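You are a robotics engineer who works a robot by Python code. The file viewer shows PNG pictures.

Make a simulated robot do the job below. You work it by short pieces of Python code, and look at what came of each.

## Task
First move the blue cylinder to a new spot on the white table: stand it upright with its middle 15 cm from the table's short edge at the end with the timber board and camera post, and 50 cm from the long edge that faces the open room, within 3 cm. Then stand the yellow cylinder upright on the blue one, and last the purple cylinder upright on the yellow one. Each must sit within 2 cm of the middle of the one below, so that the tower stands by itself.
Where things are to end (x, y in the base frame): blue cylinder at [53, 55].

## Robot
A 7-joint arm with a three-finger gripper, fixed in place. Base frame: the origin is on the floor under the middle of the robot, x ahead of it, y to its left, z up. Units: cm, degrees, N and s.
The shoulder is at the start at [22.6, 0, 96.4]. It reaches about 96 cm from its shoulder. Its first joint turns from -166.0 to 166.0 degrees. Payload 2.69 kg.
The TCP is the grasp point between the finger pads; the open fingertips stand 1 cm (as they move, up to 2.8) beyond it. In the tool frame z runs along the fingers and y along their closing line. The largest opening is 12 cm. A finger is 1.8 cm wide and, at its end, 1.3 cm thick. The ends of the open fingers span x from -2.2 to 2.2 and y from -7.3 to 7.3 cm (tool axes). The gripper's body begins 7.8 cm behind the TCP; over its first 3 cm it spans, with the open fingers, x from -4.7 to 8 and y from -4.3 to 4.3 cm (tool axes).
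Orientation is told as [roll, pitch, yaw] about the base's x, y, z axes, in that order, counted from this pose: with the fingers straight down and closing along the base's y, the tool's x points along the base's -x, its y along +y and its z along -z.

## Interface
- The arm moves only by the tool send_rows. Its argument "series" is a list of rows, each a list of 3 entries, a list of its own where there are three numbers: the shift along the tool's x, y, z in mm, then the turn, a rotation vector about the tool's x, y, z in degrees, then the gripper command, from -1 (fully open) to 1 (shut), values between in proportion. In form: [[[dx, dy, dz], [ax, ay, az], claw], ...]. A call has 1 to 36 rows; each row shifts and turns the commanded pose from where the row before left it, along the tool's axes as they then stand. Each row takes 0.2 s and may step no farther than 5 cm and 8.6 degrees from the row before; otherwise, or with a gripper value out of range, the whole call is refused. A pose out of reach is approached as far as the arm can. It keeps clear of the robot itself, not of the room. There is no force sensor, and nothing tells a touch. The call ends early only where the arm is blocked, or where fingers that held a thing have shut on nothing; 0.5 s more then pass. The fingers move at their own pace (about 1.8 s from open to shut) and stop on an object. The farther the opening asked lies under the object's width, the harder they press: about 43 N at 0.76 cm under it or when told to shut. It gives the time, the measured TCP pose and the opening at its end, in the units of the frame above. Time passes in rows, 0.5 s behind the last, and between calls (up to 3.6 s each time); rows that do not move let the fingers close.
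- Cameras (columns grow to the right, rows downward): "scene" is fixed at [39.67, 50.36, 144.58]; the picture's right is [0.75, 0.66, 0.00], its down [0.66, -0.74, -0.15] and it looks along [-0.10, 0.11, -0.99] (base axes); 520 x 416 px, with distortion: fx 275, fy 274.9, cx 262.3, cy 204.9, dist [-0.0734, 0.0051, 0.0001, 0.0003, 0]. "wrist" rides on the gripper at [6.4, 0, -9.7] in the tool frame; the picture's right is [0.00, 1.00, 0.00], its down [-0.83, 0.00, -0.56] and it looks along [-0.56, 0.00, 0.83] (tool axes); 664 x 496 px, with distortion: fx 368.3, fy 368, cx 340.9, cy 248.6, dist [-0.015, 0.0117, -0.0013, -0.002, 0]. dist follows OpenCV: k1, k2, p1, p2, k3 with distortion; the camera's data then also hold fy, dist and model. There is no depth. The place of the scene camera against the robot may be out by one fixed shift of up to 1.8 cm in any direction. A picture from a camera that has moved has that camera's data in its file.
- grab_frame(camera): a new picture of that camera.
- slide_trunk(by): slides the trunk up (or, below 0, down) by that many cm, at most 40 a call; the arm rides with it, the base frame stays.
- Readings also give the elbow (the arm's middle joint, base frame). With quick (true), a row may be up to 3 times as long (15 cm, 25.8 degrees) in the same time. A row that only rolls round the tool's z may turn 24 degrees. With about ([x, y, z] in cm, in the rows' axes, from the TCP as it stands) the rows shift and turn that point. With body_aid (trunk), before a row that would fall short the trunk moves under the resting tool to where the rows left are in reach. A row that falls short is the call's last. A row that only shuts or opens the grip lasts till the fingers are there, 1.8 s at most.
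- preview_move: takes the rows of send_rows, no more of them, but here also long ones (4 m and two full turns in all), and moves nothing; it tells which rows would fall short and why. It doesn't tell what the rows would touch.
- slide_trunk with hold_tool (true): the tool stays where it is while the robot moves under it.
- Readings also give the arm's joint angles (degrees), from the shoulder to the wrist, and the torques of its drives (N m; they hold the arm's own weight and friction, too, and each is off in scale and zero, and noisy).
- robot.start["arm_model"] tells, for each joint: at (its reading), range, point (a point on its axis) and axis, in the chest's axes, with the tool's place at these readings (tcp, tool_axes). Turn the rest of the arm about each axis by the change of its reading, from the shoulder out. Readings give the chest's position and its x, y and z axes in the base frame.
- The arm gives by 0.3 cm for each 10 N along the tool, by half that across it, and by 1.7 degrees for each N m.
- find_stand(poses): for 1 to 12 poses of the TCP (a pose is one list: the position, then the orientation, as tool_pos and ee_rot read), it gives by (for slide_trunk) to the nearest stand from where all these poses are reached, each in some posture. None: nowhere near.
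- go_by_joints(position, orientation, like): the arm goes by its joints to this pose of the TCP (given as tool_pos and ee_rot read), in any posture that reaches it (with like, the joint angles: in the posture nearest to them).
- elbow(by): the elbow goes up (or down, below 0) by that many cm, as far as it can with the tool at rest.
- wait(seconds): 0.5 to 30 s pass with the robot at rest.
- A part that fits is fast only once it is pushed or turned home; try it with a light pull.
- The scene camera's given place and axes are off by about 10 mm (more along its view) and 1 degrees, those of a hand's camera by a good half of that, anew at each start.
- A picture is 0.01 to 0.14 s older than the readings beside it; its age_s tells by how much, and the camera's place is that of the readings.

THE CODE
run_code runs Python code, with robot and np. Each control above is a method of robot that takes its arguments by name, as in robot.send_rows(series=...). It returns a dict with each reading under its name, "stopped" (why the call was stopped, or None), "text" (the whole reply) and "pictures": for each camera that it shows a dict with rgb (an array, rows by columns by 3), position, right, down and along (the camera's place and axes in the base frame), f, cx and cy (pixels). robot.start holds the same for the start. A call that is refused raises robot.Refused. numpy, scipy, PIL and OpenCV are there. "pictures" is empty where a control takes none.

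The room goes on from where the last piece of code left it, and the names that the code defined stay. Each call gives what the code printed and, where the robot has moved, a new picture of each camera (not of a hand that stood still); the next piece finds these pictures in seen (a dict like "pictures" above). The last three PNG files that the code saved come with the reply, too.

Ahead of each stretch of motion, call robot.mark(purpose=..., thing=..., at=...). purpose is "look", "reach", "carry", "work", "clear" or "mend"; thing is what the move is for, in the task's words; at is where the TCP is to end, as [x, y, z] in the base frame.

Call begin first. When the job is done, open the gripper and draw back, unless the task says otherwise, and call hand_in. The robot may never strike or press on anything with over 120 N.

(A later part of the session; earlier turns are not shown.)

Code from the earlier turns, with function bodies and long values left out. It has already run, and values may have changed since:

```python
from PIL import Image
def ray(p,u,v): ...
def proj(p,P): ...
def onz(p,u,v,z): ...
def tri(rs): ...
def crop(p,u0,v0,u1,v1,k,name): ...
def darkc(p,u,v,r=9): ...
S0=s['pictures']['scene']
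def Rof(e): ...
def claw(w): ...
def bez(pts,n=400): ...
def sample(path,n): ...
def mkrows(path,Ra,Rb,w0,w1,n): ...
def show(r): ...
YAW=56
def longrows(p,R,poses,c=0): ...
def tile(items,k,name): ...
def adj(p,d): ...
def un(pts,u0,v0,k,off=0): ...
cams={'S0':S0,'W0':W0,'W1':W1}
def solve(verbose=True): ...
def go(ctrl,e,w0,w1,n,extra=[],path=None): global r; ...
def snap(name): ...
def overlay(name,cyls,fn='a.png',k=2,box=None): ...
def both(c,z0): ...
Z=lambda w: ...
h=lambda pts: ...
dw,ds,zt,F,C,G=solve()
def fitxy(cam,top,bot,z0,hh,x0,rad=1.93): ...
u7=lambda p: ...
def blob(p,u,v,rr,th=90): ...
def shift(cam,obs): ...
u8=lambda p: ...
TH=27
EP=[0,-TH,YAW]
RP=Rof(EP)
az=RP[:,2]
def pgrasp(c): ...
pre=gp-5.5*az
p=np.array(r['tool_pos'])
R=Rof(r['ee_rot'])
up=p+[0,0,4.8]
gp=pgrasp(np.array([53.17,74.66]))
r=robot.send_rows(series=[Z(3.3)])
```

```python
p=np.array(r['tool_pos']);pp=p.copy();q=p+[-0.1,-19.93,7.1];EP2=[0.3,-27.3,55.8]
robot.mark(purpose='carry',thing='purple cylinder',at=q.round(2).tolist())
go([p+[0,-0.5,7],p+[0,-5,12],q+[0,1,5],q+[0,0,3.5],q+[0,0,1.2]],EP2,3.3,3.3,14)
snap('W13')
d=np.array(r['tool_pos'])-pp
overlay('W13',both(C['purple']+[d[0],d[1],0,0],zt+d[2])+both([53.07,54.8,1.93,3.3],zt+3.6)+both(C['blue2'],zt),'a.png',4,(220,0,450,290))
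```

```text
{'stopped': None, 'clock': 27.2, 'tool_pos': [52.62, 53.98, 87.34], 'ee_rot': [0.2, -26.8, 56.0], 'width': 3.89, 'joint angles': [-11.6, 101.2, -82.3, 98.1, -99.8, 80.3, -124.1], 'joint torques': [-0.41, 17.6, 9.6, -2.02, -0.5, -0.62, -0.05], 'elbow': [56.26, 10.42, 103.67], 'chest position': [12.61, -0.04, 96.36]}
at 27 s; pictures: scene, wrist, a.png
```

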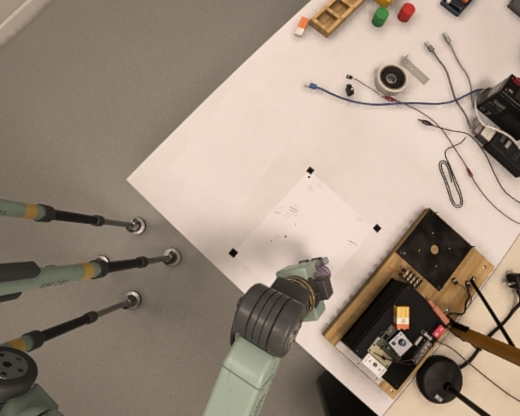

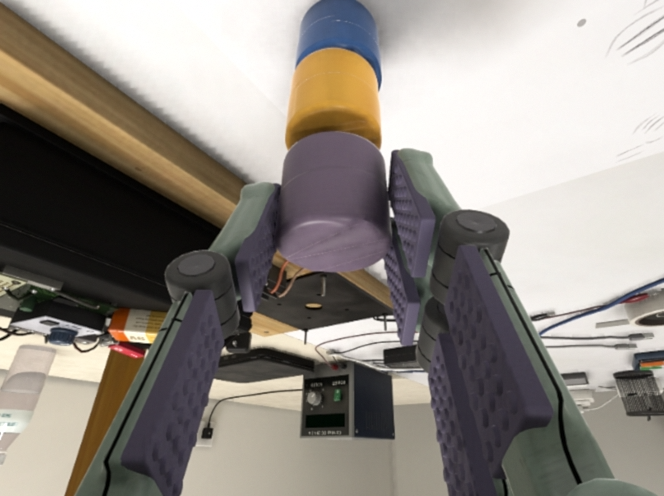

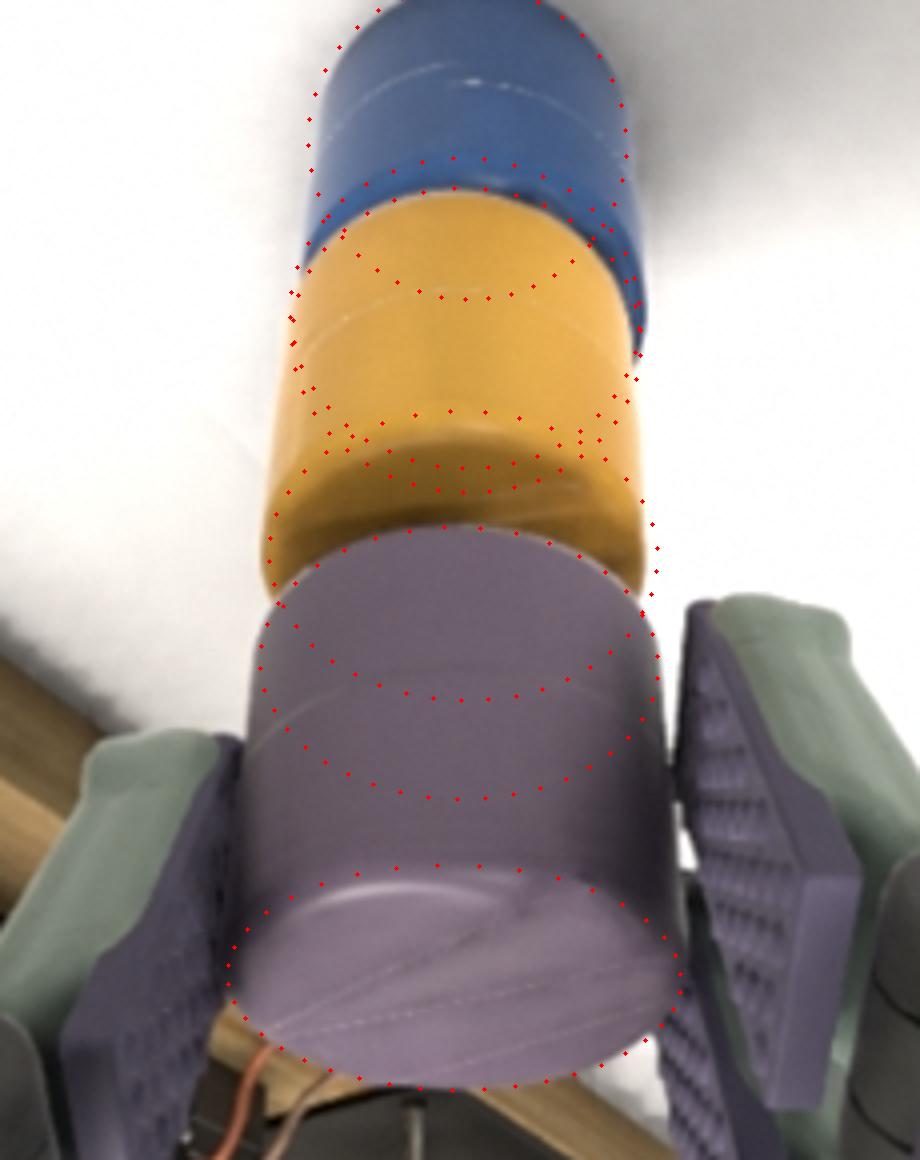

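```python
p=np.array(r['tool_pos'])
go([p+[0.02,0.04,-1.3]],r['ee_rot'],3.3,3.3,3)
snap('W14');crop(cams['W14'],220,0,450,290,4,'a.png')
```

```text
{'stopped': None, 'clock': 28.3, 'tool_pos': [52.77, 54.12, 86.2], 'ee_rot': [0.2, -27.1, 56.0], 'width': 3.89, 'joint angles': [-11.6, 100.4, -83.4, 98.4, -100.9, 79.2, -123.8], 'joint torques': [-1.41, 17.06, 8.16, -1.62, -0.12, -0.29, -0.14], 'elbow': [56.45, 10.42, 103.43], 'chest position': [12.59, -0.05, 96.37]}
at 28 s; pictures: scene, wrist, a.png
```

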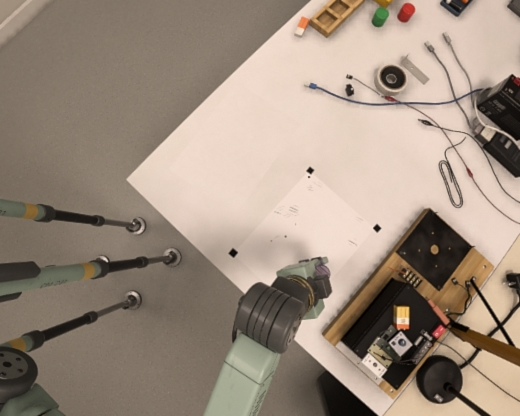

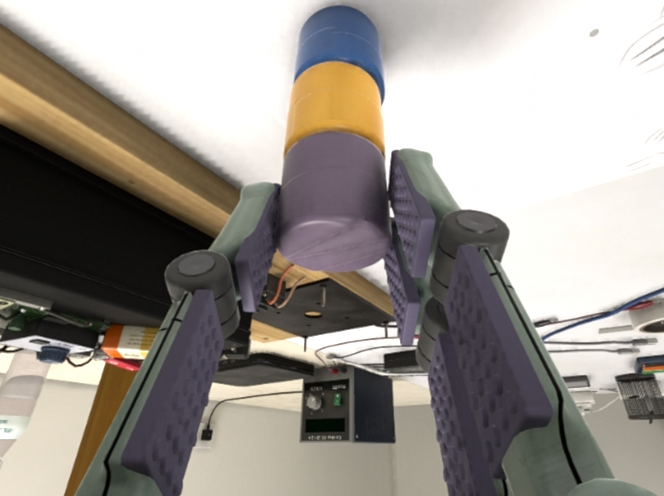

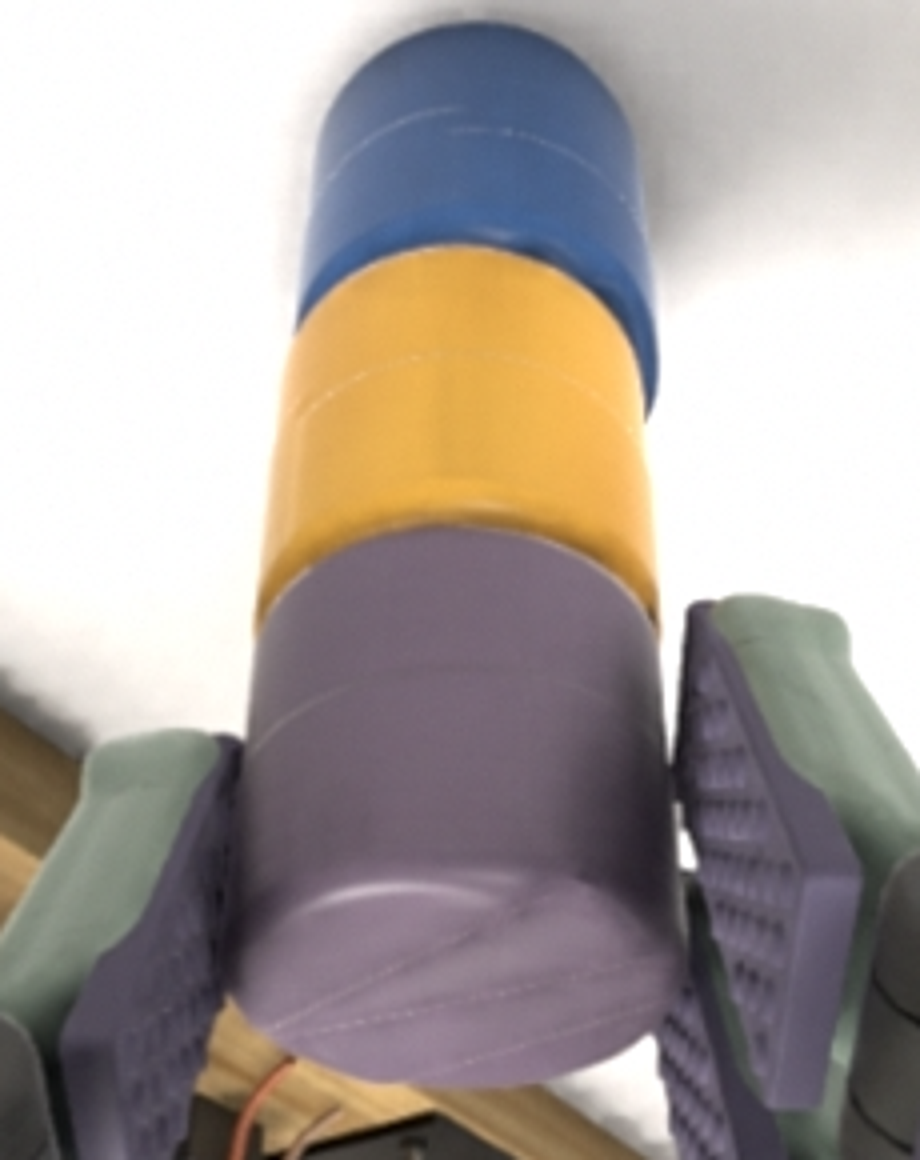

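```python
p=np.array(r['tool_pos']);R=Rof(r['ee_rot']);back=p-15*R[:,2]
rows=[Z(7.5)]+mkrows(bez([p,back]),R,R,7.5,12,7)
t=robot.preview_move(series=rows)['text'];print(t,back)
assert 'every row' in t
robot.mark(purpose='clear',thing='purple cylinder',at=back.round(2).tolist())
r=robot.send_rows(series=rows);show(r)
snap('W15');cams['S1']=robot.grab_frame(camera='scene')['pictures']['scene']
overlay('W15',[(53,55,1.93,zt),(53,55,1.93,zt+10.6)],'a.png',4,(240,0,440,200))
overlay('S1',[(53,55,1.93,zt),(53,55,1.93,zt+10.6)],'b.png',8,(270,220,370,320))
Image.fromarray(np.hstack([S0['rgb'],cams['S1']['rgb']])).resize((1560,624),Image.LANCZOS).save('c.png')
```

```text
every row is in reach [48.99 48.43 99.55]
{'stopped': None, 'clock': 31.0, 'tool_pos': [48.97, 48.45, 99.26], 'ee_rot': [-0.1, -27.5, 56.1], 'width': 11.99, 'joint angles': [-6.4, 109.9, -69.2, 103.3, -88.8, 89.8, -122.5], 'joint torques': [-0.8, 15.7, 7.95, -3.87, -0.41, -0.5, -0.14], 'elbow': [55.47, 6.81, 109.92], 'chest position': [12.6, -0.04, 96.38]}
at 31 s; pictures: scene, wrist, a.png, b.png, c.png
```

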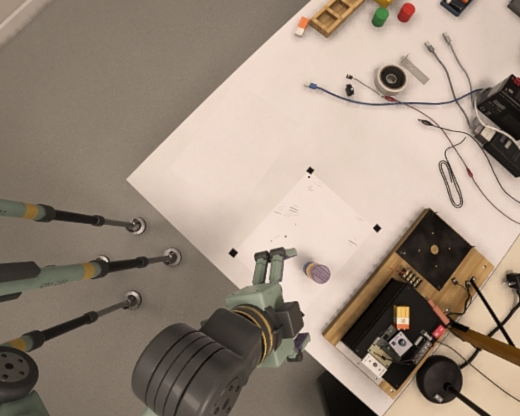

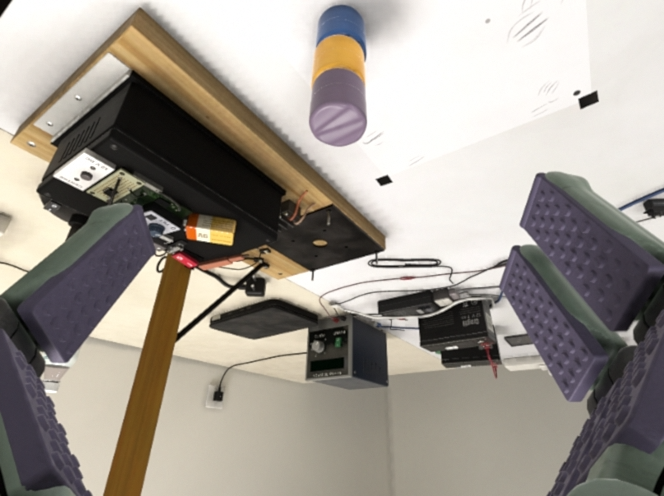

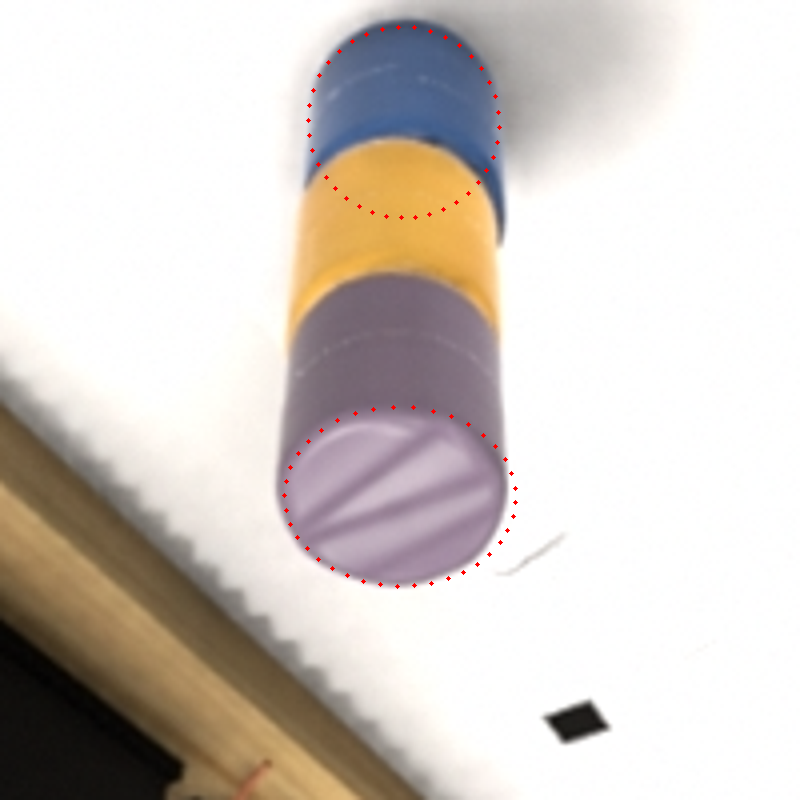

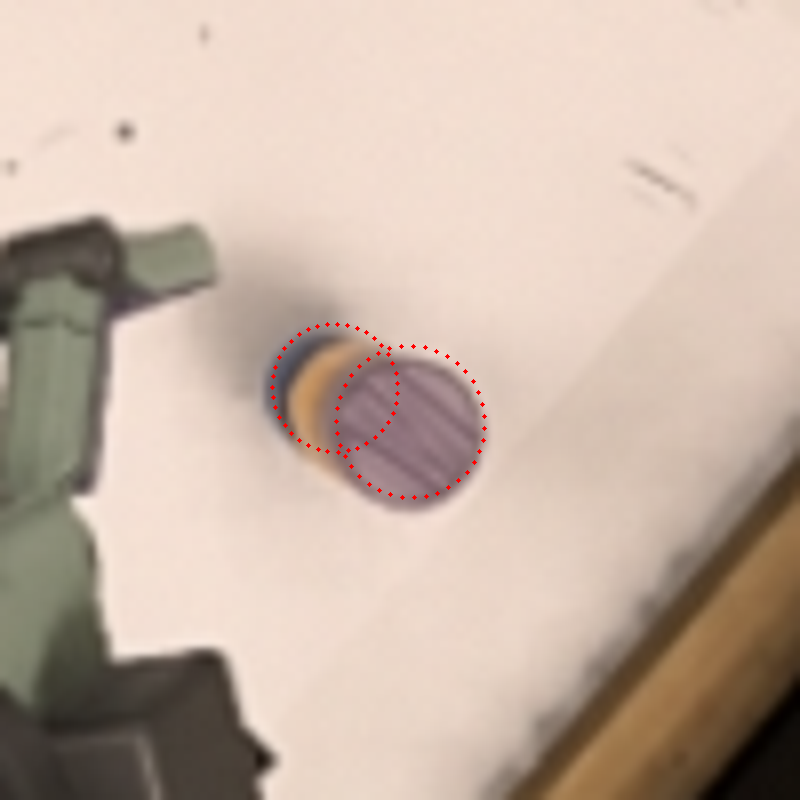

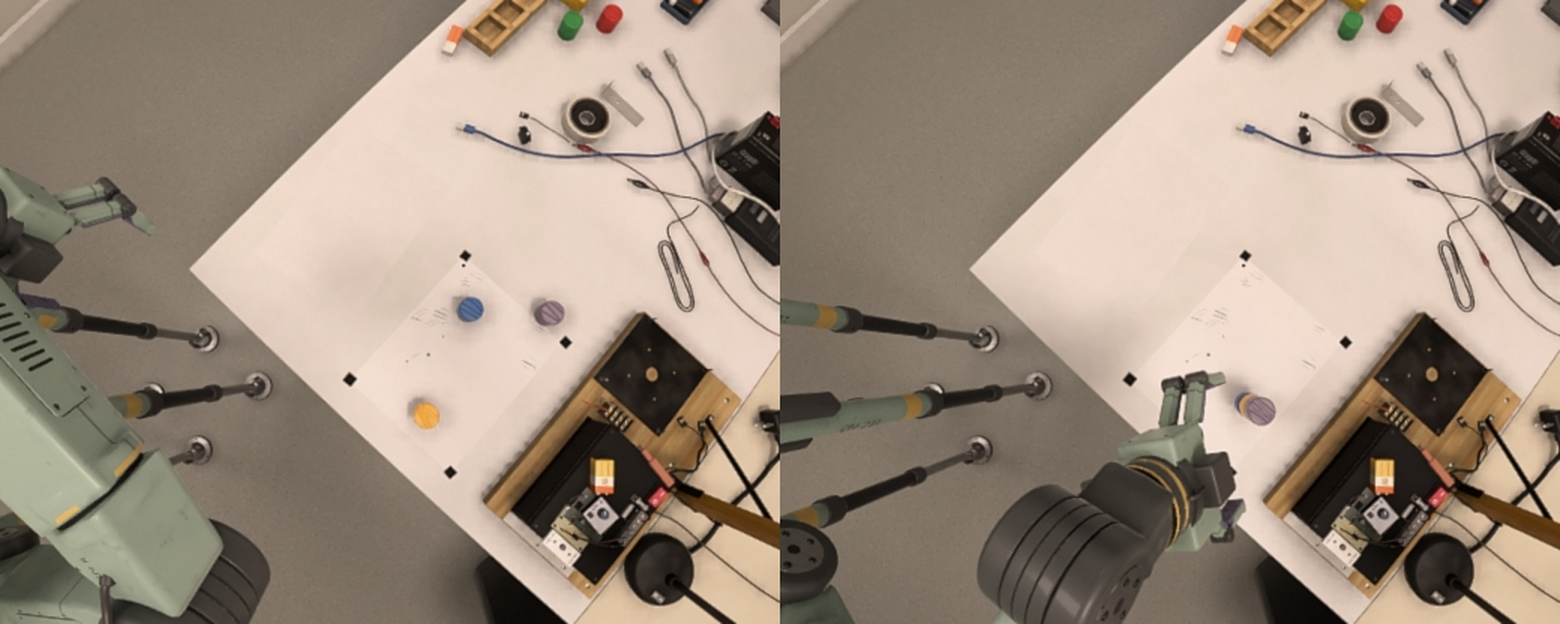

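Request:
hand_in()

```text
Handed in.
```

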